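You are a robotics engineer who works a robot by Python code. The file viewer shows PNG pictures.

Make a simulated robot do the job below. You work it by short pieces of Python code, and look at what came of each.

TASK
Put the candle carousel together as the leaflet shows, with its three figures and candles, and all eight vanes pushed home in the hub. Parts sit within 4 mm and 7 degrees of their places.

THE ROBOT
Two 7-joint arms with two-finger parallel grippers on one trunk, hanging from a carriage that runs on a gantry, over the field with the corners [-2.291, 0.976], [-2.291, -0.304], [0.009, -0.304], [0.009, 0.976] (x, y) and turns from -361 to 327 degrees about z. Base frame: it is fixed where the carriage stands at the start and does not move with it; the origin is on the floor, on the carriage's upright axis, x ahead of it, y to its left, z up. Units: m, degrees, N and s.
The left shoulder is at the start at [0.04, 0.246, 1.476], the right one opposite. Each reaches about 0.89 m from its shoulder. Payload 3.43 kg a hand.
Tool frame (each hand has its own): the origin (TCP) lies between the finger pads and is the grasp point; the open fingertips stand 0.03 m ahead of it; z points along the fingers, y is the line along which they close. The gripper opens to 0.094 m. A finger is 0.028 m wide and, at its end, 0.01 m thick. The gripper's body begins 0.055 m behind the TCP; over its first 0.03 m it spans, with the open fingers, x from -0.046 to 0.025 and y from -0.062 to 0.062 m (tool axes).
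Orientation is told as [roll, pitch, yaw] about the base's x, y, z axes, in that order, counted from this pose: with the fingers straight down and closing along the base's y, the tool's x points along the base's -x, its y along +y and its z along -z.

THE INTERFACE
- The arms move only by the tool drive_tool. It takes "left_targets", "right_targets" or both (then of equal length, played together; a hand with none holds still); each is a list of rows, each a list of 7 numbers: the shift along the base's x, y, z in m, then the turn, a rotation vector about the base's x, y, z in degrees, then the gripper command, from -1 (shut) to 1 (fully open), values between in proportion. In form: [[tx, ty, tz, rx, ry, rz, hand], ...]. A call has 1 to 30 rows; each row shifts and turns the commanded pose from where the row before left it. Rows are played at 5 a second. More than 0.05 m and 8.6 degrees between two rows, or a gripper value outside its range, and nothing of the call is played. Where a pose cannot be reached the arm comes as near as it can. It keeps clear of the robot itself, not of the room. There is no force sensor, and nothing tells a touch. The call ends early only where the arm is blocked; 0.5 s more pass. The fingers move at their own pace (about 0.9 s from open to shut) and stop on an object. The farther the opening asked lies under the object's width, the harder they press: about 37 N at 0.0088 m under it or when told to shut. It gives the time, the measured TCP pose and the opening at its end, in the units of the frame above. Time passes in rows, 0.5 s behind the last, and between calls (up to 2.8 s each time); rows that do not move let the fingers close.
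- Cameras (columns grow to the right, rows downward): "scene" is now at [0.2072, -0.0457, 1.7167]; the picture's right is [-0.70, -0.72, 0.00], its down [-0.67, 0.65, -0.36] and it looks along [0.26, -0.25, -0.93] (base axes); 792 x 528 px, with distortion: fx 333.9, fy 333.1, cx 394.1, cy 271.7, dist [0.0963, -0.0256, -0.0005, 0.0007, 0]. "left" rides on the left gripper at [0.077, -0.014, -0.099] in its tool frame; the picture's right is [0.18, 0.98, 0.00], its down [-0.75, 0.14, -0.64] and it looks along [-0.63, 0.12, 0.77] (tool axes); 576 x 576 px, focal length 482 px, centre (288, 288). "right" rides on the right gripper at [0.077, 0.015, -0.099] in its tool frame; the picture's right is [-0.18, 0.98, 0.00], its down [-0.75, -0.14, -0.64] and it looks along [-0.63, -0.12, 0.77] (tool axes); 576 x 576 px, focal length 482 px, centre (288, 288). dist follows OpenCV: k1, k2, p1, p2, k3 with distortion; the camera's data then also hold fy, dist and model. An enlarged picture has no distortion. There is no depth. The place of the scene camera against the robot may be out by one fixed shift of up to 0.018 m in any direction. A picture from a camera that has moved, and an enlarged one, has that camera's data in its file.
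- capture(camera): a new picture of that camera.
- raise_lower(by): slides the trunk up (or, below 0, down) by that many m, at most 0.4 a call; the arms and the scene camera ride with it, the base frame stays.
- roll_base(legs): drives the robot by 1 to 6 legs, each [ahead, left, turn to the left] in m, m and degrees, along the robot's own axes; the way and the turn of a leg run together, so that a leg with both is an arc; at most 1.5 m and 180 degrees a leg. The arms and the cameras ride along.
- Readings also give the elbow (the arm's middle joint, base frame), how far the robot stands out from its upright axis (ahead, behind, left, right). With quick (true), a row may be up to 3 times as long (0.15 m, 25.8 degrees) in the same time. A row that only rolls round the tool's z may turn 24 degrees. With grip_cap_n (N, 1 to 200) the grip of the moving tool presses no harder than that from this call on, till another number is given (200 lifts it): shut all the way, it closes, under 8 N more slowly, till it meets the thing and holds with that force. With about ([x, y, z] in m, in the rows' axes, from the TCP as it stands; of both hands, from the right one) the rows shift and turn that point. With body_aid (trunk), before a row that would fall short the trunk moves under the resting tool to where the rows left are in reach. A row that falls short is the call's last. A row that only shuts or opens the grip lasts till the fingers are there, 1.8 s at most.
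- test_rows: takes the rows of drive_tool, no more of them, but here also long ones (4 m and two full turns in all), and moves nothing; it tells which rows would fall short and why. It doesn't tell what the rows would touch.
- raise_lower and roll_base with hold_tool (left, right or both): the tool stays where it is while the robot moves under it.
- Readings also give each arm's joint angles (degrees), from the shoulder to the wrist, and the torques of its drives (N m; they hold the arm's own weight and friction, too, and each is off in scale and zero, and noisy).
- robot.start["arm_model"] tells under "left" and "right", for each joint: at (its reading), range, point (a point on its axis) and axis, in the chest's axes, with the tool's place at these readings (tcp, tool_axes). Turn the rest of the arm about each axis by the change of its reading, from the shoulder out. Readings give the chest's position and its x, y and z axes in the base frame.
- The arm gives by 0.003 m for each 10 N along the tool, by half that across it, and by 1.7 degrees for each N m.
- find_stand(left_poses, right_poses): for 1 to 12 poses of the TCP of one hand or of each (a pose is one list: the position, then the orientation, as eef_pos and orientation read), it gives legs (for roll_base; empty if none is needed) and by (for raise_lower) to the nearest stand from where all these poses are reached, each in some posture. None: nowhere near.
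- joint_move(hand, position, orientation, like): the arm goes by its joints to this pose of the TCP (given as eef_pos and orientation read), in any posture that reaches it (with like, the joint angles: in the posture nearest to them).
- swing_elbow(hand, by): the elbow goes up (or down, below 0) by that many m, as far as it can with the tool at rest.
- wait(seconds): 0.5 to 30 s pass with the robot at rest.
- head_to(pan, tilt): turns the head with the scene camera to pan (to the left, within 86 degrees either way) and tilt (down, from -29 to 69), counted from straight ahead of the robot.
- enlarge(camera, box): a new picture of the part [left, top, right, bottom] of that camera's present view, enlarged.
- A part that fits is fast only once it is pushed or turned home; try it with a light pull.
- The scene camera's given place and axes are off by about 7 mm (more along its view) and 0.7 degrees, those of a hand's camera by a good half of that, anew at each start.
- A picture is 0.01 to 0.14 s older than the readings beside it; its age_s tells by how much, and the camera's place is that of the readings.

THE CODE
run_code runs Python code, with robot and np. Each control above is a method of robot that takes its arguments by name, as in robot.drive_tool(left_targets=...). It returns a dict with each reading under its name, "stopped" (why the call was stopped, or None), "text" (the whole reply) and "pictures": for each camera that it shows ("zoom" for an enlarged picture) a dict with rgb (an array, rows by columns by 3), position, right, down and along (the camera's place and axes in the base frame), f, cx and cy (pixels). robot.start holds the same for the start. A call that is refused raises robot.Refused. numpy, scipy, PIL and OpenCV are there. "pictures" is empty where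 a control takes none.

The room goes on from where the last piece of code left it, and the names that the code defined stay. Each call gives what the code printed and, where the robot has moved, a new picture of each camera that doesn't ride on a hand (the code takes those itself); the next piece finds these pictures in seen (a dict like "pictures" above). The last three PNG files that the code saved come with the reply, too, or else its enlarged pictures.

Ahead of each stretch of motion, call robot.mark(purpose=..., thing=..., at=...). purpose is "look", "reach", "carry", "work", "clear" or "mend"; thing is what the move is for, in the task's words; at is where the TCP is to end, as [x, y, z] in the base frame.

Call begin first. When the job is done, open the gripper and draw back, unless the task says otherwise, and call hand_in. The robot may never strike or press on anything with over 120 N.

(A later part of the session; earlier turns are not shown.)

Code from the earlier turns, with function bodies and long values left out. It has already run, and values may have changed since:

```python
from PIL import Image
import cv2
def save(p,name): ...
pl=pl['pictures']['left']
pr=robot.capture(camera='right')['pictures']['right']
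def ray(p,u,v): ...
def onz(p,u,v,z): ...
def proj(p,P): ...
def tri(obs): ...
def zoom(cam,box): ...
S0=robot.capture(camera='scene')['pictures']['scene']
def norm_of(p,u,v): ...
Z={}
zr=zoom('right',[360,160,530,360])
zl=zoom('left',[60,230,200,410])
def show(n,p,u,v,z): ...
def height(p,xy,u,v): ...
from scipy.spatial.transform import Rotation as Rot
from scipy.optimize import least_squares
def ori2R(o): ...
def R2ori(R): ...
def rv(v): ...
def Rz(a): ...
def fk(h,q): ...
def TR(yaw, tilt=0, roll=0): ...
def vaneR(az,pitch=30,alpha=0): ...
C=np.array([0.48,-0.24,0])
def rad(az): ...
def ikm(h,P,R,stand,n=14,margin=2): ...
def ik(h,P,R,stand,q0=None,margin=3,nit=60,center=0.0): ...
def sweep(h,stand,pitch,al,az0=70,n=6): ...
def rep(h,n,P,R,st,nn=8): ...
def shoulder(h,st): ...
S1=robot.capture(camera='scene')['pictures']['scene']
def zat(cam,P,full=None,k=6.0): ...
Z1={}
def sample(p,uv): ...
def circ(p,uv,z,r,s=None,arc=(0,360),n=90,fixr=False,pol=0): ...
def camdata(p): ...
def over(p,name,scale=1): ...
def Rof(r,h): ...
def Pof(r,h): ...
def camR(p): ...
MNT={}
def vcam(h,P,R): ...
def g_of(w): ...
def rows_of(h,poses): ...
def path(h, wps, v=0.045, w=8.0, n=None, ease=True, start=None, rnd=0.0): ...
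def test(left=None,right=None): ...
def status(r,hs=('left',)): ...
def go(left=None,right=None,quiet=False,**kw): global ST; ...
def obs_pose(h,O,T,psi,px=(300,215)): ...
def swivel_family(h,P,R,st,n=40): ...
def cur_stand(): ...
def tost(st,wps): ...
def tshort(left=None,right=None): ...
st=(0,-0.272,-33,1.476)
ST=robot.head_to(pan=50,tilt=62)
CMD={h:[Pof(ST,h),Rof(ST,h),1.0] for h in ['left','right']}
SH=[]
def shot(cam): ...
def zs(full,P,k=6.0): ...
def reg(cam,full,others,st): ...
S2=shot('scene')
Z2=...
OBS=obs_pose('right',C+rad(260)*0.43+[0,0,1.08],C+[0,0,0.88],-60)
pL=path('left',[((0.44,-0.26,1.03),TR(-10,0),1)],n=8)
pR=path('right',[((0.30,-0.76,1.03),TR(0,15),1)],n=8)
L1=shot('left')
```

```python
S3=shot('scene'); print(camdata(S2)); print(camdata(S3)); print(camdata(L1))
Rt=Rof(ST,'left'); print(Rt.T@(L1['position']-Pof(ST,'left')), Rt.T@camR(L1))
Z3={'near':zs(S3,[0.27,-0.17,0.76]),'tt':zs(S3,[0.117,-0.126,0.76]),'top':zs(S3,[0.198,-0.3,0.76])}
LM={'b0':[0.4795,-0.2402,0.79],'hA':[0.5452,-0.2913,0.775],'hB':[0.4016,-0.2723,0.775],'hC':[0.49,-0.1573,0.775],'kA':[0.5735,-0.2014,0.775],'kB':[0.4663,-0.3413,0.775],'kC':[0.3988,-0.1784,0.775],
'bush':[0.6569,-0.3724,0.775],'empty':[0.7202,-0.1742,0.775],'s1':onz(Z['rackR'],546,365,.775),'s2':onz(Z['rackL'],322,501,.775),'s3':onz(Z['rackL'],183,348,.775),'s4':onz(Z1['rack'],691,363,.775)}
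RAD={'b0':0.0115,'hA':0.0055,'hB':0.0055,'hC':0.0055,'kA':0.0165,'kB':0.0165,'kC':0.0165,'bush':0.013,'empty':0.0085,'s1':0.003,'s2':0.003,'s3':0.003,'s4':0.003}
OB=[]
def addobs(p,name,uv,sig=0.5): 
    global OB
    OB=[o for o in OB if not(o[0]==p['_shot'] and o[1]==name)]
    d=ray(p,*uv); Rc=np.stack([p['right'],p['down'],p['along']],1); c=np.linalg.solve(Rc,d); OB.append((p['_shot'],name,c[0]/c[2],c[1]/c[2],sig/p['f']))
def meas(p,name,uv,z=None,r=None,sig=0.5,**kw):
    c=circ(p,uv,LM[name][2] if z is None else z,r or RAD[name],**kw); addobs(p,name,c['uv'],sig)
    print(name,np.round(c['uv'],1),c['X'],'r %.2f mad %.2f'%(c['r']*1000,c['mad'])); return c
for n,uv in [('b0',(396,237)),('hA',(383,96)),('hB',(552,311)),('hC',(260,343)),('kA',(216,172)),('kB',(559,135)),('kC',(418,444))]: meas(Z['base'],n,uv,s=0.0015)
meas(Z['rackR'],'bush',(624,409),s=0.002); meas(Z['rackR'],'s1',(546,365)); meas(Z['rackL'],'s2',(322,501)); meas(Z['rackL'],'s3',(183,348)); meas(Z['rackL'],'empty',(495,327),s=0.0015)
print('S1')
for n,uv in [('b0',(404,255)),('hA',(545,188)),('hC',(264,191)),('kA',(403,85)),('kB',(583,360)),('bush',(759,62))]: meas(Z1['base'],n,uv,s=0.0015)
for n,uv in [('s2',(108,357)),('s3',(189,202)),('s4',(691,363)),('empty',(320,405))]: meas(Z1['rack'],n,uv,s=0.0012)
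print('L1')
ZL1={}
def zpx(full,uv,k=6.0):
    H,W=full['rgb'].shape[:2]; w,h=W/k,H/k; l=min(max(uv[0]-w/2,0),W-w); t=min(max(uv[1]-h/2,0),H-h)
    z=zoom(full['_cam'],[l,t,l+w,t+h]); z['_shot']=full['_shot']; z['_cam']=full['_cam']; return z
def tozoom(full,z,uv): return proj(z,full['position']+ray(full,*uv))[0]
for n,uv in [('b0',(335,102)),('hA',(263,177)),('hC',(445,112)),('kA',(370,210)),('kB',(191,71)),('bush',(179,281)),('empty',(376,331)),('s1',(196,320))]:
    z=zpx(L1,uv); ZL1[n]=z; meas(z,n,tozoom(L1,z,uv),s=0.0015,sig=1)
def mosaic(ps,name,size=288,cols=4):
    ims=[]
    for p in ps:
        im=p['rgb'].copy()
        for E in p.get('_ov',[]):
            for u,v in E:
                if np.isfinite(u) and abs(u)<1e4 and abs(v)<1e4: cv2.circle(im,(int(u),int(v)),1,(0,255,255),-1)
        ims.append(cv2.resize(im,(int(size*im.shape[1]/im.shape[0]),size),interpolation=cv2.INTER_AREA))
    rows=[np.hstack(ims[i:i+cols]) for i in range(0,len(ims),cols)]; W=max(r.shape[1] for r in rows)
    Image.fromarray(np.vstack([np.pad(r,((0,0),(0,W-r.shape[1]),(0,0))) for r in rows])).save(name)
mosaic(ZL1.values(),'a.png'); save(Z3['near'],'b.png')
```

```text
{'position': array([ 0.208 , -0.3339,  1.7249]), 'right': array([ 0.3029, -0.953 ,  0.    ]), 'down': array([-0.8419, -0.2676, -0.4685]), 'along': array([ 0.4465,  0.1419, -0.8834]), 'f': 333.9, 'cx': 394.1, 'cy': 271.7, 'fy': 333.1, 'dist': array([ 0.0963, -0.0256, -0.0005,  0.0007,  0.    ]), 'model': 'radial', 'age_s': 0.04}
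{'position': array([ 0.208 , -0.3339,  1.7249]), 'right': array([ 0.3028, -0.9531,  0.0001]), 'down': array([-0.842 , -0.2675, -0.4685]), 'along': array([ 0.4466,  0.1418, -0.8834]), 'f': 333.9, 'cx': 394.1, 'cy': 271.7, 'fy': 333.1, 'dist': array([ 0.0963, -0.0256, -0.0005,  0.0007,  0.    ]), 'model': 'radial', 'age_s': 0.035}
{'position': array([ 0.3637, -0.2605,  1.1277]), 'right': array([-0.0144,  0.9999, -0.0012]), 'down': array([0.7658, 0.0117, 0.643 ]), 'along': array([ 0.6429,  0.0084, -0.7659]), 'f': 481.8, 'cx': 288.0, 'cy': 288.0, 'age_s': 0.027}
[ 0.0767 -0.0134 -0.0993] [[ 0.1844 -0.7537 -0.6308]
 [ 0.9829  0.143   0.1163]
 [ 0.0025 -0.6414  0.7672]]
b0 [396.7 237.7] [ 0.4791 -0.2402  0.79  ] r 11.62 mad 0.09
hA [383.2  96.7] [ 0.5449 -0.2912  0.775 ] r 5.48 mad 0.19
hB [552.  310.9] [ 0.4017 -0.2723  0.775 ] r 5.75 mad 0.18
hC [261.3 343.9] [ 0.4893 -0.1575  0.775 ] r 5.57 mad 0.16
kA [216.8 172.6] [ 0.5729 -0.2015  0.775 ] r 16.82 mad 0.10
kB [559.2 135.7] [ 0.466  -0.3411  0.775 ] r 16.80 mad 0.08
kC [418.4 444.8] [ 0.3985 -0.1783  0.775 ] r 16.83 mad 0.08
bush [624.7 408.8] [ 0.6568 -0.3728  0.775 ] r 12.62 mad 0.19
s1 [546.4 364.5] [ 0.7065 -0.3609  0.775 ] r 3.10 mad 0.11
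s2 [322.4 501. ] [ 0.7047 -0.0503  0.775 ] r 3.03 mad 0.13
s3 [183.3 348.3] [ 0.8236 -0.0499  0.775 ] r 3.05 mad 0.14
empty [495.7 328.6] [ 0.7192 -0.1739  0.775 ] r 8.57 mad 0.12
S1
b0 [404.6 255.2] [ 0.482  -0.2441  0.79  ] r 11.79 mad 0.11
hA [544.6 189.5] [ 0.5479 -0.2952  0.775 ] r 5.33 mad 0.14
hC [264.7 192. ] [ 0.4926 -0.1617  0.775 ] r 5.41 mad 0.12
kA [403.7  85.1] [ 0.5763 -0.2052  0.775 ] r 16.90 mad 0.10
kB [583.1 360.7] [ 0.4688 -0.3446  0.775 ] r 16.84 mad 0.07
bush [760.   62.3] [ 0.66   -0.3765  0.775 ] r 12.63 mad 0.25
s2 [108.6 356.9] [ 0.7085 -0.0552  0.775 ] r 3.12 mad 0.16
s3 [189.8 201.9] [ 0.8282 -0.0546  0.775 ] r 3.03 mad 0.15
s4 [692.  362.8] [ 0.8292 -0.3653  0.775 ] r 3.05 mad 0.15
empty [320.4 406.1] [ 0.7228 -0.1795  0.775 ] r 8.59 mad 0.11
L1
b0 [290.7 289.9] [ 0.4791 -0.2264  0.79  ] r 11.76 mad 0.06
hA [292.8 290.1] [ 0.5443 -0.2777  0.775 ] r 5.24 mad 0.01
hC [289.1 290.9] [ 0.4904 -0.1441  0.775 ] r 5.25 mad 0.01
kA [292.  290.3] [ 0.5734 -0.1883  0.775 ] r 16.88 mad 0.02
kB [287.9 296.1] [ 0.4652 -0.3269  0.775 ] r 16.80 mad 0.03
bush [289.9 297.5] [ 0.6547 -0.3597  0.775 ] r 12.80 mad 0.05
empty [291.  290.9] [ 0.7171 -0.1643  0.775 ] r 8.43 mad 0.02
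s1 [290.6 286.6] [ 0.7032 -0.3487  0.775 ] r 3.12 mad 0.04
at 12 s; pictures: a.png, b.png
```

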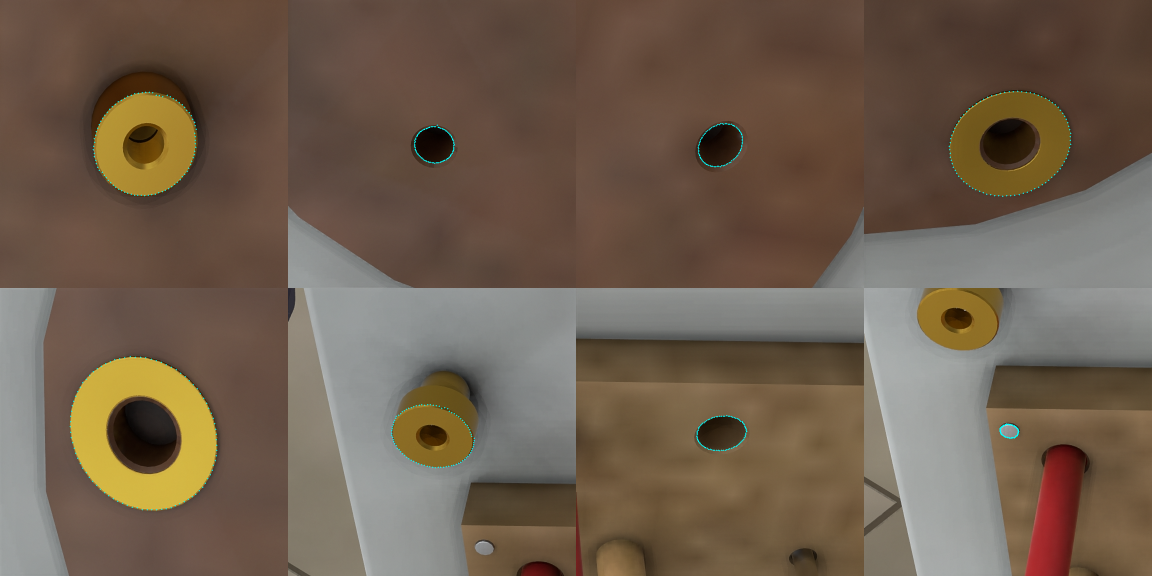

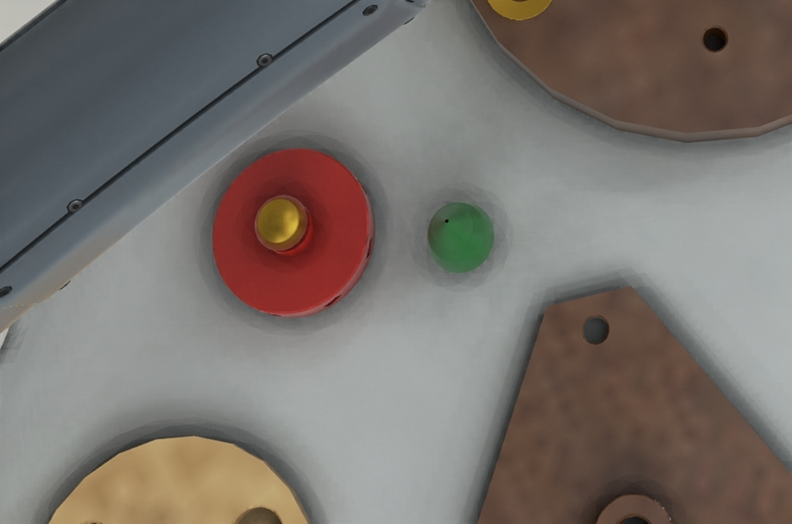

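```python
pL=path('left',[((0.69,-0.15,1.045),TR(5,8),1)],n=13)
pR=path('right',[(OBS[0],OBS[1],1)],n=13)
print(tshort(pL,pR))
robot.mark(purpose='reach',thing='shaft',at=[0.784,-0.126,0.97])
go(pL,pR)
L2=shot('left'); R2=shot('right'); save(L2,'a.png'); save(R2,'b.png')
f1=zpx(L2,(110,200),4); f2=zpx(L2,(470,270),4); mosaic([f1,f2],'c.png',576)
```

```text
every row is in reach
Traceback (most recent call last):
  File "code26", line 6, in <module>
    go(pL,pR)
    ~~^^^^^^^
  File "code17", line 55, in go
    ST=robot.drive_tool(**k); LOG.append(ST['text'])
Refused: row 2 steps farther than a row can; nothing moved
at 12 s; pictures: scene
```

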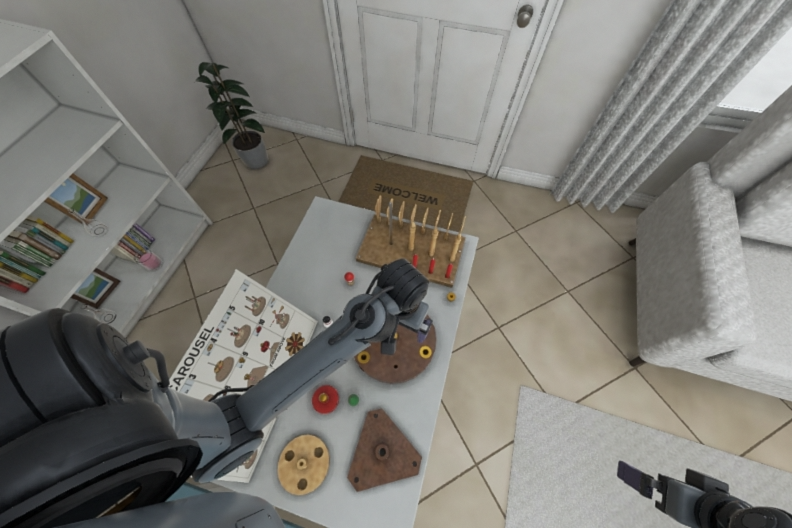

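```python
pR=path('right',[(OBS[0],OBS[1],1)]); print(len(pR))
pL=path('left',[((0.69,-0.15,1.045),TR(5,8),1)],n=10)
go(pL,pR)
L2=shot('left'); R2=shot('right'); save(L2,'a.png'); save(R2,'b.png')
f1=zpx(L2,(110,200),4); f2=zpx(L2,(470,270),4); mosaic([f1,f2],'c.png',576)
```

```text
19
left pos [ 0.6903 -0.1505  1.044 ] ori [0.2, -8.0, 4.8] open 0.0937 err mm [ 0.3 -0.5 -1. ] rot err [ 0.2   0.02 -0.17] q [18.0, 10.3, 19.4, 84.3, 7.9, -97.1, 7.9] elbow [0.3145, -0.0952, 1.1708] chest z 1.4772 t 17.5
right pos [ 0.4156 -0.5477  1.0384] ori [-54.6, -1.7, 134.5] open 0.0942 err mm [ 1.8 -3.3  0.9] rot err [ 0.04 -0.06  0.1 ] q [18.7, 9.5, -15.0, 79.0, -71.4, -24.5, -76.8] elbow [-0.0088, -0.6143, 1.1689] chest z 1.4772 t 17.5
at 17 s; pictures: scene, a.png, b.png, c.png
```

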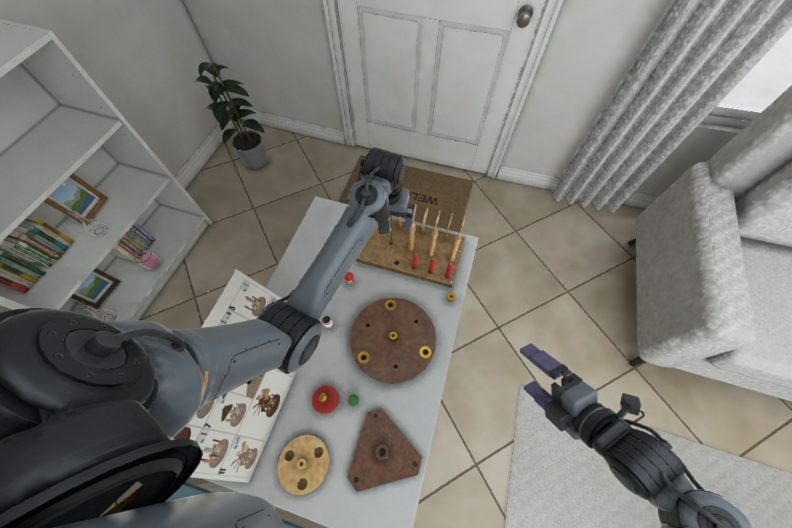

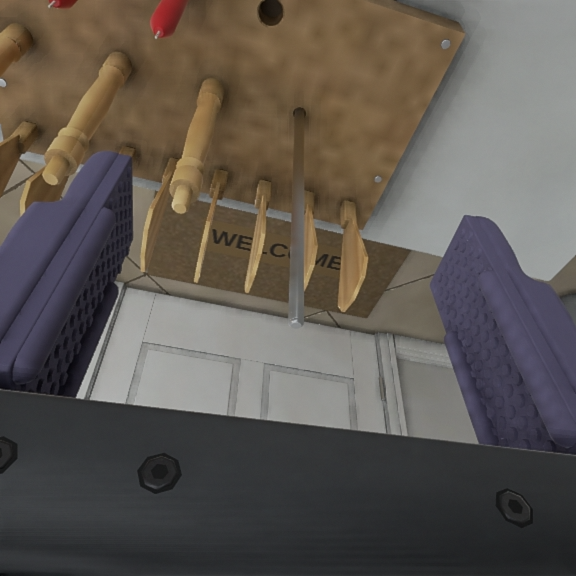

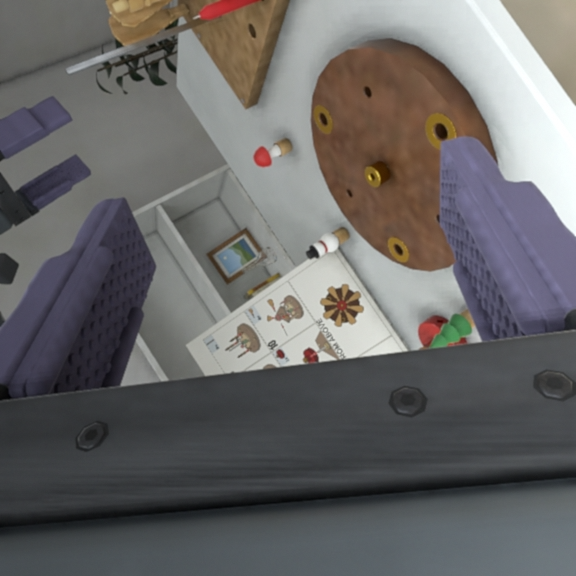

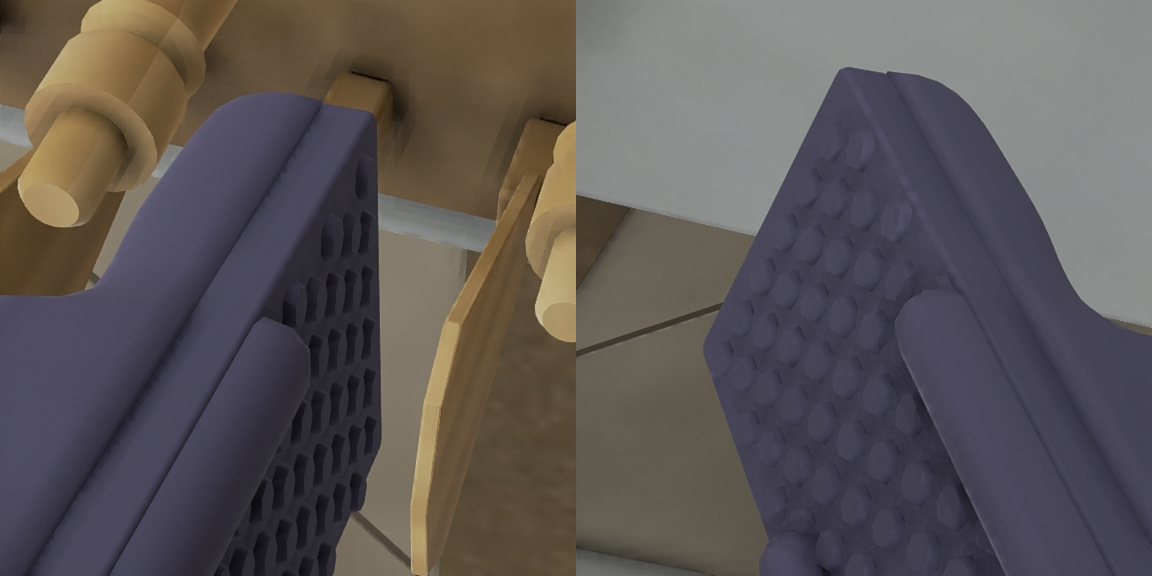

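```python
ZL2={}
for n,uv in [('empty',(270,12)),('s2',(446,44)),('s3',(378,179))]:
    z=zpx(L2,uv); ZL2[n]=z; meas(z,n,tozoom(L2,z,uv),s=0.0015,sig=1)
print('R2'); ZR2={}
for n,uv in [('b0',(372,176)),('hA',(367,92)),('hC',(349,192)),('kA',(322,120)),('kB',(441,131)),('kC',(398,249)),('empty',(252,31))]:
    z=zpx(R2,uv); ZR2[n]=z; meas(z,n,tozoom(R2,z,uv),s=0.003 if n[0]!='h' else 0.002,sig=1.5,arc=(0,360) if n!='kB' else (-40,140))
mosaic(list(ZL2.values())+list(ZR2.values()),'a.png',cols=5)
S4=shot('scene'); Z4={'base':zs(S4,LM['b0']),'rackR':zs(S4,[0.72,-0.3,0.8])}; save(Z4['base'],'b.png')
zf=zpx(R2,(60,170),4); save(zf,'c.png')
```

```text
empty [293.2  75.6] [ 0.7195 -0.1627  0.775 ] r 8.43 mad 0.02
s2 [286.9 266.2] [ 0.7061 -0.0399  0.775 ] r 3.10 mad 0.03
s3 [287.9 291.2] [ 0.8237 -0.0407  0.775 ] r 3.10 mad 0.04
R2
b0 [289.7 294.1] [ 0.4776 -0.2461  0.79  ] r 11.52 mad 0.06
hA [294.7 287.9] [ 0.5412 -0.2961  0.775 ] r 4.97 mad 0.07
hC [292.7 295. ] [ 0.4877 -0.1682  0.775 ] r 4.89 mad 0.14
kA [292.9 286.9] [ 0.5682 -0.208   0.775 ] r 16.36 mad 0.06
kB [281.4 293.8] [ 0.4653 -0.3418  0.775 ] r 16.06 mad 0.06
kC [288.1 293.8] [ 0.3998 -0.1853  0.775 ] r 16.38 mad 0.06
empty [290.6 186.9] [ 0.7068 -0.1914  0.775 ] r 7.95 mad 0.14
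at 17 s; pictures: a.png, b.png, c.png
```

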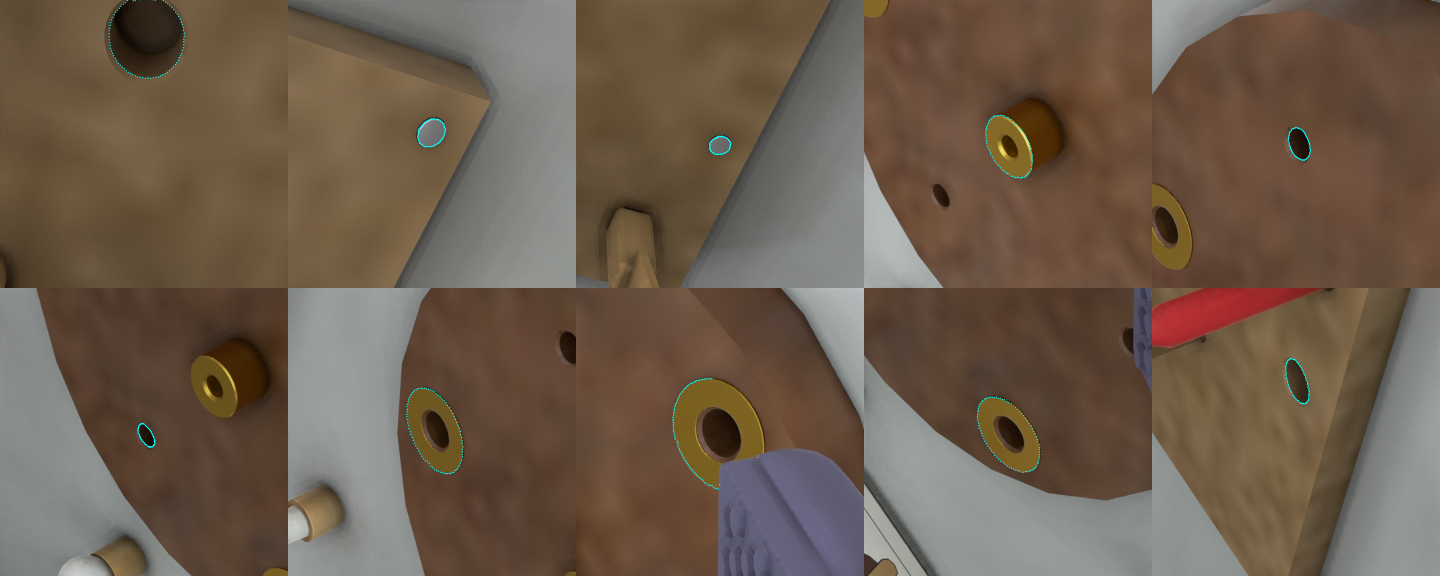

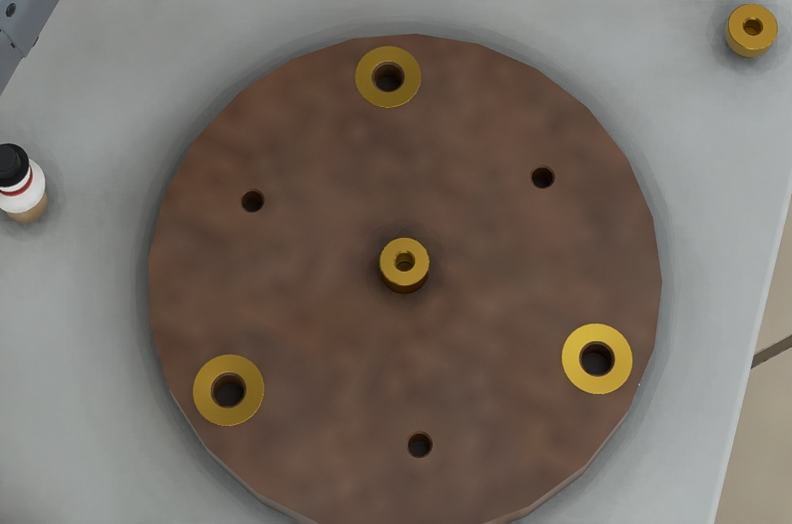

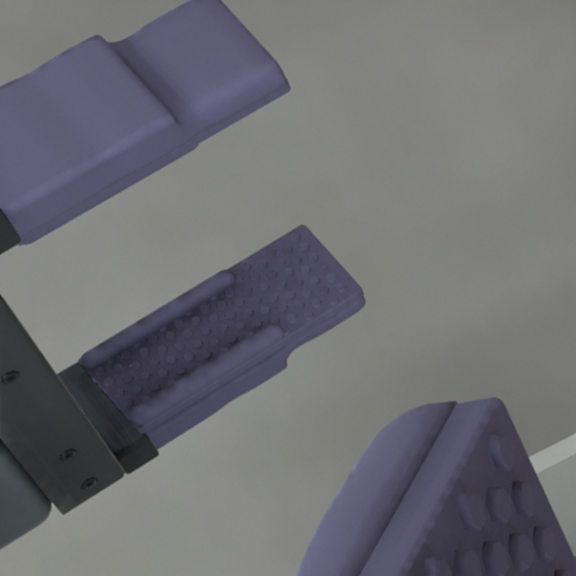

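```python
for n,uv in [('b0',(404,261)),('hA',(542,177)),('hB',(419,444)),('hC',(253,200)),('kA',(388,76)),('kB',(597,358)),('kC',(228,390)),('bush',(752,26))]: meas(Z4['base'],n,uv,s=0.0015)
# early hand views
addobs(zr,'s1',circ(zr,(238,327),.775,.003)['uv'],1); addobs(zr,'bush',circ(zr,(201,201),.775,.0128,s=0.002)['uv'],1.5); addobs(pr,'hA',circ(pr,(536,71),.775,.0053,s=0.002)['uv'],0.5)
addobs(zl,'s2',circ(zl,(286,140),.775,.003)['uv'],1); addobs(zl,'s3',circ(zl,(292,392),.775,.003)['uv'],1)
def est_mount():
    for h in ['left','right']:
        ps=[];rs=[]
        for s in SH:
            if s['cam']==h and s['st'] is not None:
                Rt=Rof(s['st'],h); ps.append(Rt.T@(s['pos']-Pof(s['st'],h))); rs.append(Rt.T@s['R'])
        MNT[h]=(np.mean(ps,0),Rot.from_matrix(rs).mean().as_matrix()); print(h,MNT[h][0],np.std(ps,0),len(ps))
est_mount()
def tcp_of(p,h=None):
    h=h or p['_cam']; R=camR(p)@MNT[h][1].T; return np.array(p['position'])-R@MNT[h][0],R
# fingertip ties: (observing pic, uv, hand pic giving the tool pose, sign x, sign y)
FT=[(f1,(376,112),L2,1,-1),(f1,(382,443),L2,-1,-1),(f2,(266,67),L2,1,1),(f2,(127,352),L2,-1,1),(zf,(302,226),L2,-1,1),(zf,(362,291),L2,1,1)]
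CAL={c:np.zeros(6) for c in ['scene','left','right']}; SHIFT=np.zeros(3)
def truecam(cam,pos,R,cal=None,shift=None):
    c=(cal or CAL)[cam]; sh=SHIFT if shift is None else shift
    return pos+R@c[:3]+(sh if cam=='scene' else 0), R@cv2.Rodrigues(c[3:])[0]
PLANES=[['hA','hB','hC'],['kA','kB','kC'],['s1','s2','s3','s4']]
def bundle(verbose=True):
    global SHIFT
    names=sorted({o[1] for o in OB}); shots=sorted({o[0] for o in OB})
    x0=np.r_[np.concatenate([CAL[c] for c in ['scene','left','right']]),SHIFT,0.014,0.0,np.concatenate([LM[n] for n in names]),np.zeros(6*len(shots))]
    nl=23+3*len(names)
    def res(x,det=False):
        cal={'scene':x[0:6],'left':x[6:12],'right':x[12:18]}; sh=x[18:21]; wx,dy=x[21:23]; L=dict(zip(names,x[23:nl].reshape(-1,3))); N=dict(zip(shots,x[nl:].reshape(-1,6)))
        cams={}
        for s in shots:
            p,R=truecam(SH[s]['cam'],SH[s]['pos'],SH[s]['R'],cal,sh); cams[s]=(p+N[s][:3],R@cv2.Rodrigues(N[s][3:])[0])
        r=[];D=[]
        for s,n,a,b,sg in OB:
            p,R=cams[s]; c=R.T@(L[n]-p); e=np.array([c[0]/c[2]-a,c[1]/c[2]-b]); r+=list(e/np.hypot(sg,0.0001/c[2])); D.append((s,SH[s]['cam'],n,e*c[2]*1000))
        for p,uv,hp,sx,sy in FT:
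            P,R=tcp_of(hp); X=P+R@[sx*wx,sy*(0.04685+dy),0.0297]; pc,Rc=truecam(p['_cam'],SH[p['_shot']]['pos'],SH[p['_shot']]['R'],cal,sh); c=Rc.T@(X-pc)
            e=np.array([c[0]/c[2]-(uv[0]-p['cx'])/p['f'],c[1]/c[2]-(uv[1]-p['cy'])/p['f']])*c[2]; r+=list(e/0.0004); D.append((p['_shot'],p['_cam'],'finger',e*1000))
        for pln in PLANES:
            zz=np.array([L[n][2] for n in pln if n in L]); r+=list((zz-zz.mean())/0.0001)
        r+=list(cal['scene']/np.array([.005,.005,.008,.008,.008,.008]))+list(sh/0.008)+[(wx-0.0138)/0.001,dy/0.001]
        for h in ['left','right']: r+=list(cal[h]/np.array([.003,.003,.004,.005,.005,.005]))
        for s in shots: r+=list(N[s]/np.array([.0001]*3+[.0002]*3))
        for n in names: r+=list((L[n]-LM[n])/0.1)
        return D if det else np.array(r)
    so=least_squares(res,x0,loss='soft_l1',f_scale=2,x_scale=1e-3); x=so.x
    sd=np.sqrt(np.diag(np.linalg.inv(so.jac.T@so.jac)))
    for i,c in enumerate(['scene','left','right']): CAL[c]=x[6*i:6*i+6].copy(); print(c,np.round(CAL[c][:3]*1000,2),np.round(np.degrees(CAL[c][3:]),3),'sd',np.round(sd[6*i:6*i+3]*1000,2),np.round(np.degrees(sd[6*i+3:6*i+6]),3))
    SHIFT=x[18:21].copy(); print('shift',SHIFT,'finger',x[21:23],'cost',so.cost,len(so.fun))
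    for i,n in enumerate(names):
        LM[n]=x[23+3*i:26+3*i].copy()
        if verbose: print(n,LM[n],np.round(sd[23+3*i:26+3*i]*1000,2))
    for d in res(x,True):
        if np.abs(d[3]).max()>0.35: print('  res',d)
bundle()
```

```text
b0 [404.5 261.6] [ 0.4818 -0.2439  0.79  ] r 11.75 mad 0.11
hA [542.6 178. ] [ 0.5477 -0.2949  0.775 ] r 5.37 mad 0.15
hB [419.7 445.7] [ 0.4041 -0.2761  0.775 ] r 5.50 mad 0.15
hC [252.7 201.5] [ 0.4925 -0.1615  0.775 ] r 5.40 mad 0.11
kA [388.3  76.7] [ 0.576 -0.205  0.775] r 16.87 mad 0.08
kB [597.2 358.6] [ 0.4687 -0.3444  0.775 ] r 16.82 mad 0.07
kC [228.7 390.1] [ 0.4014 -0.1821  0.775 ] r 16.85 mad 0.07
bush [753.4  26.3] [ 0.6598 -0.3763  0.775 ] r 12.68 mad 0.18
left [ 0.0764 -0.0144 -0.0989] [0.0003 0.0014 0.0009] 3
right [ 0.0775  0.0159 -0.099 ] [0.0003 0.0005 0.0003] 2
scene [-2.46 -3.95  6.69] [-0.31  -0.033  0.367] sd [1.51 2.66 5.1 ] [0.087 0.078 0.047]
left [-1.82 -4.87  6.67] [-0.04  -0.027 -0.127] sd [0.32 0.32 0.54] [0.056 0.074 0.047]
right [ 1.21  3.13 -0.37] [ 0.175 -0.369  0.078] sd [1.14 0.9  0.56] [0.1   0.109 0.06 ]
shift [-0.0027  0.0107 -0.0007] finger [0.0136 0.0001] cost 18.996333218831733 238
b0 [ 0.4801 -0.2286  0.7808] [0.27 0.34 0.54]
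bush [ 0.6578 -0.3624  0.7644] [0.59 0.36 0.93]
empty [ 0.7244 -0.1643  0.76  ] [0.39 0.39 0.56]
hA [ 0.5463 -0.2801  0.7645] [0.27 0.34 0.49]
hB [ 0.4025 -0.2604  0.7645] [0.34 0.39 0.51]
hC [ 0.4916 -0.1457  0.7645] [0.29 0.4  0.5 ]
kA [ 0.5745 -0.1903  0.7661] [0.31 0.38 0.49]
kB [ 0.4663 -0.3293  0.7661] [0.26 0.32 0.49]
kC [ 0.3998 -0.1661  0.7661] [0.31 0.41 0.5 ]
s1 [ 0.7101 -0.3522  0.7605] [0.53 0.38 0.73]
s2 [ 0.7105 -0.0393  0.7605] [0.4  0.49 0.72]
s3 [ 0.8304 -0.0398  0.7605] [0.5  0.54 0.73]
s4 [ 0.8296 -0.3521  0.7605] [0.72 0.53 0.73]
  res (1, 'left', 's2', array([-0.4497,  0.1275]))
  res (7, 'left', 'finger', array([ 0.0322, -0.3556]))
  res (7, 'left', 'finger', array([-0.0091, -0.3609]))
at 17 s; pictures: none, as the robot has not moved
```

```python
def cor(p):
    if p.get('_cor'): p=p['_raw']
    q=dict(p); pos,R=truecam(p['_cam'],np.array(p['position']),camR(p)); q.update(position=pos,right=R[:,0],down=R[:,1],along=R[:,2],_cor=True,_raw=p,_ov=[]); return q
def zc(full,P,k=6.0):
    f=cor(full); return cor(zpx(f['_raw'],proj(f,P)[0],k))
def cyl(p,A,B,r,s=0.002,n=30,side=0):
    A=np.array(A,float);B=np.array(B,float); ax=(B-A)/np.linalg.norm(B-A); H,W=p['rgb'].shape[:2]; out=[];E=[]
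    for t in np.linspace(0,1,n):
        X=A+(B-A)*t; v=X-p['position']; nn=np.cross(ax,v); nn/=np.linalg.norm(nn); ee=[]
        for sg in (-1,1):
            ts=sg*r+np.linspace(-s,s,61); uv=proj(p,X+ts[:,None]*nn)
            if uv.min()<2 or uv[:,0].max()>W-2 or uv[:,1].max()>H-2: break
            g=np.linalg.norm(np.gradient(sample(p,uv),axis=0),axis=1); k=int(np.clip(g.argmax(),1,59)); a,b,c=g[k-1:k+2]
            ee.append(ts[k]+np.clip(0.5*(a-c)/min(a-2*b+c,-1e-9),-1,1)*(ts[1]-ts[0]))
        if len(ee)==2:
            out.append((p['position'],X+nn*(ee[0]+ee[1])/2,(ee[1]-ee[0])/2)); E+=[X+nn*ee[0],X+nn*ee[1]]
    if E: p.setdefault('_ov',[]).append(proj(p,np.array(E)))
    if not out: return []
    w=np.array([o[2] for o in out]); m=np.median(w) 
    return [o for o in out if abs(o[2]-m)<max(0.00025,2*np.median(np.abs(w-m)))]
def fit_axis(obs,X0,ax0=(0,0,1),lean_sd=0.05,pos_sd=0.02):
    X0=np.array(X0,float); a0=np.array(ax0,float); a0/=np.linalg.norm(a0); e1=np.cross([0,1,0] if abs(a0[1])<0.9 else [1,0,0],a0); e1/=np.linalg.norm(e1); e2=np.cross(a0,e1)
    O=np.array([o[0] for o in obs]); Q=np.array([o[1] for o in obs]); D=Q-O
    def f(w):
        X=X0+w[0]*e1+w[1]*e2; a=a0+w[2]*e1+w[3]*e2; nn=np.cross(a,D); nn/=np.linalg.norm(nn,axis=1)[:,None]
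        return np.r_[((O-X)*nn).sum(1)/0.0002,w[:2]/pos_sd,w[2:]/lean_sd]
    so=least_squares(f,np.zeros(4),loss='cauchy',x_scale=[1e-3,1e-3,1e-2,1e-2]); w=so.x; a=a0+w[2]*e1+w[3]*e2
    return X0+w[0]*e1+w[1]*e2,a/np.linalg.norm(a),np.median([o[2] for o in obs]),np.median(np.abs(so.fun[:-4]))*0.2
cL2,cR2=cor(L2),cor(R2)
top,_=tri([(cL2,296,323),(cR2,70,70)]); print(top,_); bot=onz(cL2,299,113,0.760); print(bot)
zz=[zc(L2,bot+(top-bot)*t,5) for t in (0.12,0.65,0.95)]+[zc(R2,bot+(top-bot)*t,5) for t in (0.85,)]
ob=[]
for z in zz: ob+=cyl(z,bot+[0,0,0.01],top-[0,0,0.005],0.004,n=80,s=0.0018)
print(fit_axis(ob,bot),len(ob))
mosaic(zz,'a.png',576,2)
```

```text
[ 0.7917 -0.1243  0.97  ] [array([ 0.3, -0.6]), array([-0.3, -0.1])]
[ 0.7893 -0.1253  0.76  ]
(array([ 0.7905, -0.1246,  0.76  ]), array([ 0.0012, -0.0005,  1.    ]), np.float64(0.0039341122481226926), np.float64(0.02314774862499392)) 115
at 17 s; pictures: a.png
```

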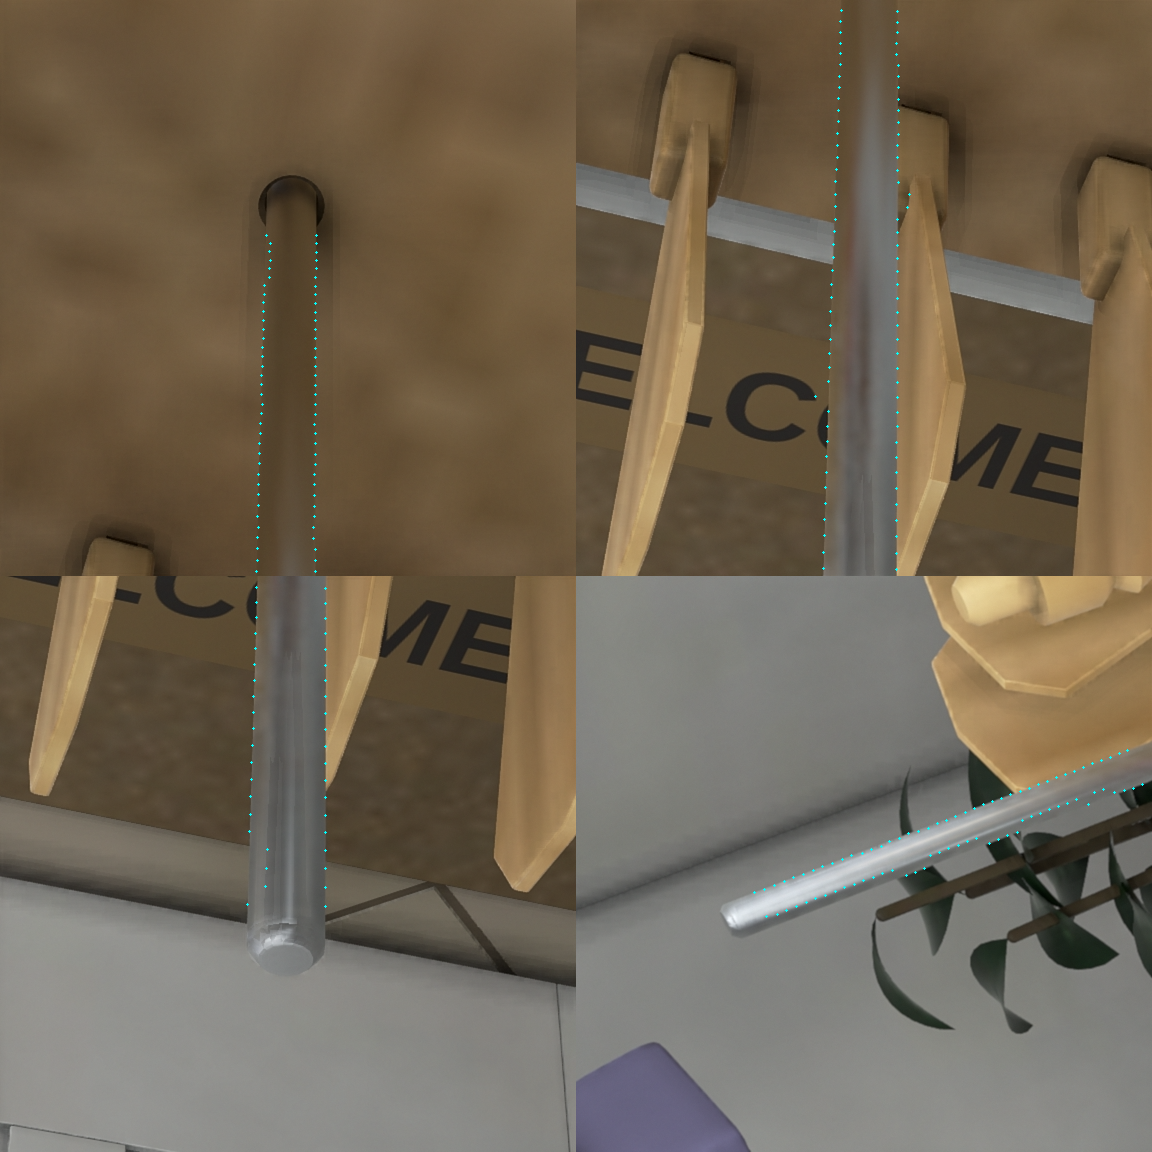

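```python
def now(h='left'):
    p=robot.capture(camera=h)['pictures'][h]; p['_cam']=h; return tcp_of(p)
def rel(h='left'):
    P,R=now(h); d=(P-CMD[h][0])*1000; a=np.degrees(Rot.from_matrix(R@CMD[h][1].T).as_rotvec()); return P,R,d,a
def sync(h='left'):
    P,R,d,a=rel(h); CMD[h][0]=P; CMD[h][1]=R; return d,a
def prec(h='left'):
    P,R,d,a=rel(h); print(h,'TCP',P,'err mm',np.round(d,2),'deg',np.round(a,2))
for s in SH:
    if s['cam']=='left' and s['cmd']: P,R=tcp_of(s['full']); print((P-s['cmd']['left'][0])*1000,np.degrees(Rot.from_matrix(R@s['cmd']['left'][1].T).as_rotvec()))
prec('right')
G=np.array([0.7906,-0.1247,0.960]); RG=TR(0,5)
sync()
pL=path('left',[(G+[-0.025,-0.003,0.04],RG,g_of(0.05)),(G,RG,g_of(0.03))],v=0.035)
print(tshort(pL),len(pL))
go(pL); prec()
L3=shot('left'); save(L3,'a.png'); R3=shot('right'); save(zc(R3,G,4),'b.png')
```

```text
[ 1.671   0.75   -0.9718] [ 0.0117 -0.1522  0.2528]
[ 0.7251 -2.3509 -2.229 ] [ 0.3049  0.0394 -0.2086]
right TCP [ 0.4152 -0.5478  1.0382] err mm [ 1.4  -3.4   0.62] deg [ 0.04 -0.06 -0.  ]
every row is in reach 6
left pos [ 0.7904 -0.1236  0.9623] ori [-0.4, -5.2, 0.4] open 0.0299 err mm [-0.2  1.1  2.3] rot err [-0.4  -0.2   0.36] q [42.0, 19.7, 21.3, 31.7, 2.0, -72.1, 2.0] elbow [0.4262, -0.1025, 1.2608] chest z 1.4772 t 19.1
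left TCP [ 0.7907 -0.1243  0.9626] err mm [0.15 0.44 2.6 ] deg [-0.26 -0.14  0.33]
at 19 s; pictures: scene, a.png, b.png
```

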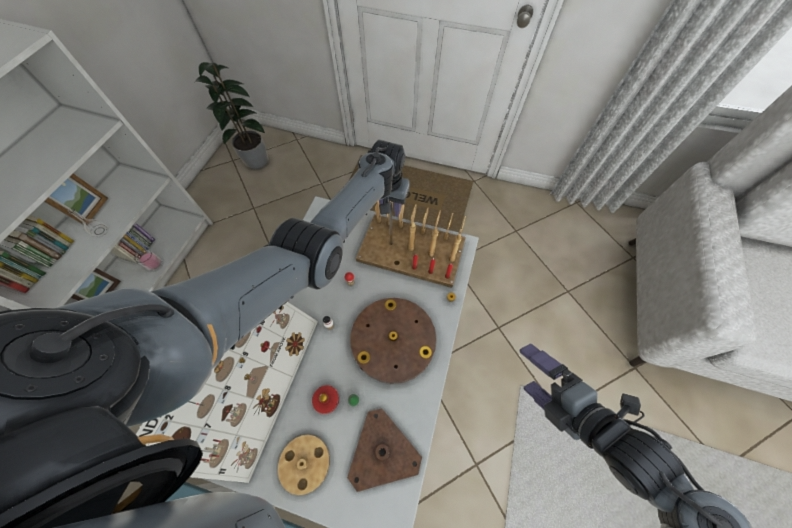

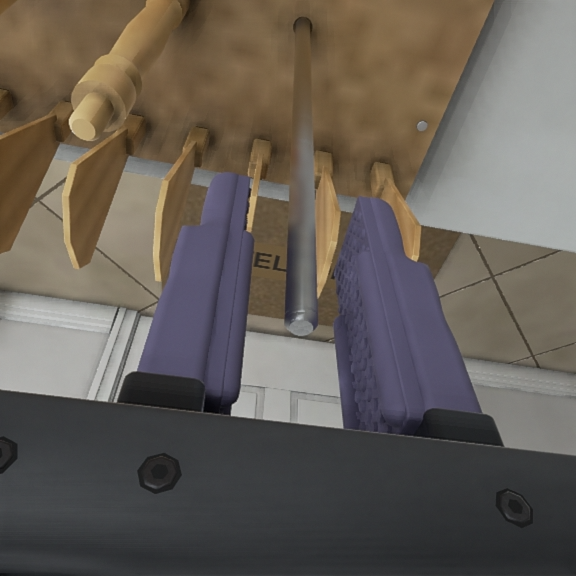

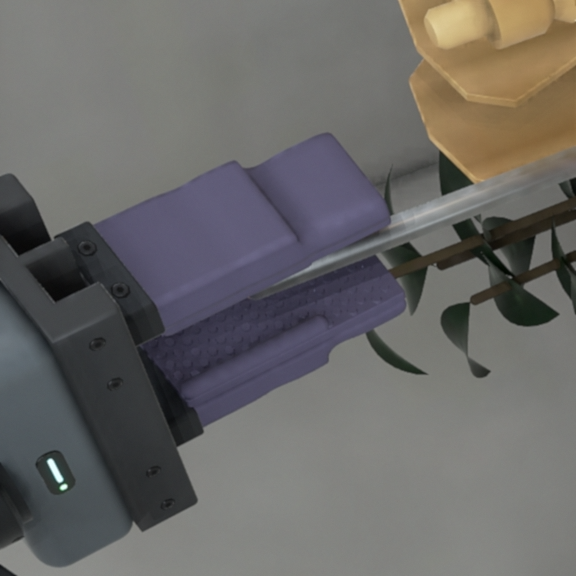

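```python
z=zpx(L3,(421,126)); meas(cor(z),'s3',tozoom(L3,z,(421,126)),s=0.001,sig=1)
P0,Rg=CMD['left'][0].copy(),CMD['left'][1]
go([(P0,Rg,-1.0)],grip_cap_n=20); prec()
Pg,Rgm=now(); L4=shot('left')
robot.mark(purpose='carry',thing='shaft',at=[0.480,-0.2286,0.97])
B0=LM['b0']
pL=path('left',[(P0+[0,0,0.03],Rg,-1)],n=3,ease=False)
pL+=path('left',[(P0+[-0.03,-0.01,0.056],Rg,-1),((B0[0],B0[1],1.016),Rg,-1)],start=pL[-1],v=0.04)
print(tshort(pL)); go(pL); prec()
L5=shot('left'); R5=shot('right'); save(L5,'a.png'); zt1=zc(R5,B0+[0,0,0.012]); zt2=zc(L5,B0+[0,0,0.012]); mosaic([zt1,zt2],'b.png',576)
```

```text
s3 [295.2 289. ] [ 0.8309 -0.0384  0.7605] r 3.16 mad 0.03
left pos [ 0.7904 -0.1238  0.9619] ori [0.0, -5.2, 0.5] open 0.0077 err mm [-0.2  0.9  1.9] rot err [ 0.  -0.2  0.5] q [42.1, 19.7, 20.9, 31.5, 2.3, -72.0, 2.1] elbow [0.4299, -0.104, 1.2629] chest z 1.4772 t 20.6
left TCP [ 0.7918 -0.1252  0.9634] err mm [ 1.24 -0.54  3.38] deg [ 0.13 -0.26  0.33]
every row is in reach
left pos [ 0.4813 -0.2261  1.0185] ori [-0.4, -4.9, 0.4] open 0.0076 err mm [1.2 2.5 2.5] rot err [-0.4   0.1   0.37] q [-9.7, 4.2, 1.9, 115.6, 10.6, -101.8, 21.4] elbow [0.1575, -0.0498, 1.1406] chest z 1.4772 t 23.7
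left TCP [ 0.4801 -0.2249  1.019 ] err mm [0.02 3.67 3.04] deg [-0.31  0.16  0.42]
at 24 s; pictures: scene, a.png, b.png
```

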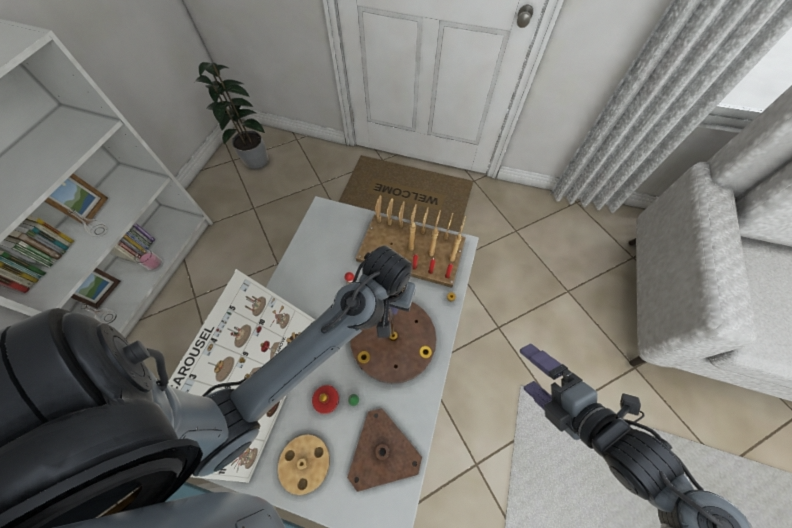

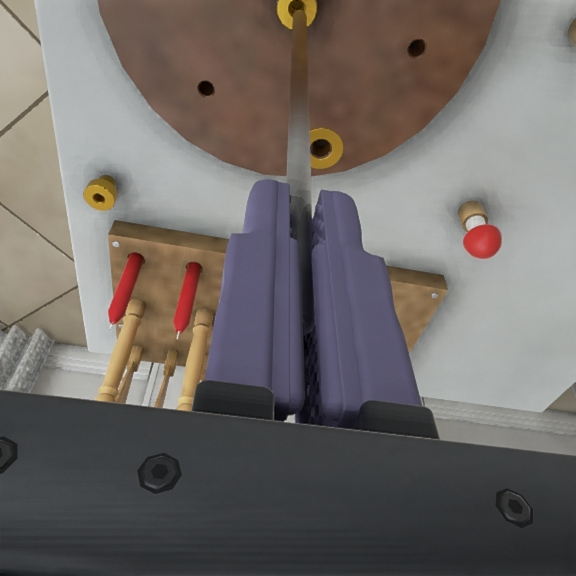

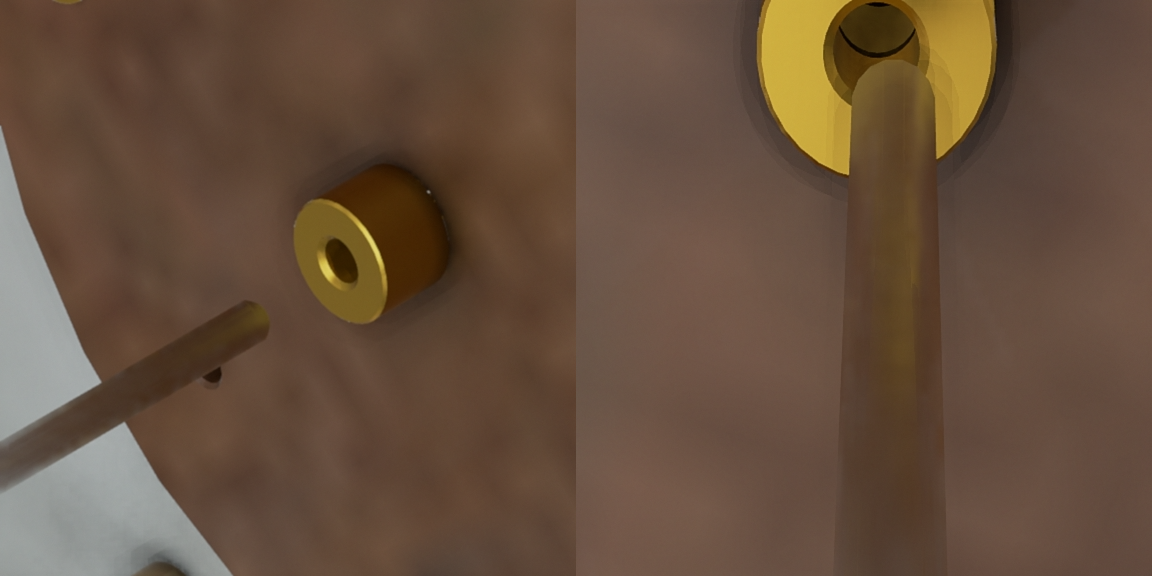

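```python
def lmeas(full,names,k=6.0,verbose=True,sig=1.0,arcs={}):
    out={}
    for n in names:
        z=zc(full,LM[n],k); c=circ(z,proj(z,LM[n])[0],LM[n][2],RAD[n],s=0.002 if n[0]!='s' else 0.0015,arc=arcs.get(n,(0,360))); addobs(z,n,c['uv'],sig); out[n]=z
        if verbose: print(n,np.round((c['X']-LM[n])[:2]*1000,2),'r %.2f mad %.2f'%(c['r']*1000,c['mad']))
    return out
RAD.update(b0=0.0119,hA=0.0054,hB=0.0054,hC=0.0054,kA=0.0171,kB=0.0171,kC=0.0171,bush=0.013,s1=0.0032,s2=0.0032,s3=0.0032,s4=0.0032)
o=lmeas(L5,['hA','hC','kA','bush','s1','s2'],arcs={'kA':(-30,200)})
o2=lmeas(R5,['b0','hA','kA','kC'])
for s in SH:
    if s['cam']in('left','right') and s['st'] is not None:
        h=s['cam'];P,R=tcp_of(s['full']); print(h,np.round((P-Pof(s['st'],h))*1000,2),np.round(np.degrees(Rot.from_matrix(R@Rof(s['st'],h).T).as_rotvec()),2), s['pos'])
for i in range(3): print(robot.capture(camera='left')['pictures']['left']['position'])
```

```text
hA [-0.5   0.49] r 5.77 mad 0.15
hC [-0.55  1.03] r 5.28 mad 0.01
kA [-0.75  0.9 ] r 16.88 mad 0.03
bush [-1.12  1.08] r 12.87 mad 0.05
s1 [-1.01  0.92] r 3.17 mad 0.03
s2 [-0.52  0.91] r 3.20 mad 0.07
b0 [-0.65  0.16] r 12.02 mad 0.08
hA [-0.52  0.16] r 5.21 mad 0.06
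kA [-0.58  0.45] r 17.04 mad 0.09
kC [-0.86  0.09] r 17.08 mad 0.09
left [0.19 0.97 0.82] [-0.04  0.03 -0.  ] [0.3798 0.0666 1.1541]
right [-0.16 -0.39 -0.15] [ 0.01 -0.08  0.05] [ 0.4199 -0.4249  1.1022]
left [-0.13  0.95  0.43] [-0.07 -0.04  0.05] [ 0.3637 -0.2605  1.1277]
left [ 0.43 -1.85 -1.23] [ 0.11  0.02 -0.04] [ 0.6029 -0.1746  1.13  ]
right [-0.37 -0.12 -0.23] [-0.   -0.01 -0.1 ] [ 0.4061 -0.667   1.0803]
left [ 0.35 -0.66  0.3 ] [ 0.14  0.06 -0.03] [ 0.7059 -0.1387  1.0543]
right [-0.14  0.44  0.84] [ 0.08 -0.2   0.2 ] [ 0.4045 -0.6668  1.0798]
left [ 1.44 -1.44  1.48] [ 0.13 -0.06 -0.17] [ 0.7068 -0.1403  1.0548]
left [-1.16  1.19  0.54] [0.09 0.06 0.05] [ 0.3958 -0.2394  1.1112]
right [-0.15  0.54  0.85] [ 0.08 -0.19  0.2 ] [ 0.4045 -0.6668  1.0798]
[ 0.3958 -0.2394  1.1112]
[ 0.3958 -0.2394  1.1112]
[ 0.3958 -0.2394  1.1112]
at 24 s; pictures: 159_zoom.png, 160_zoom.png, 161_zoom.png
```

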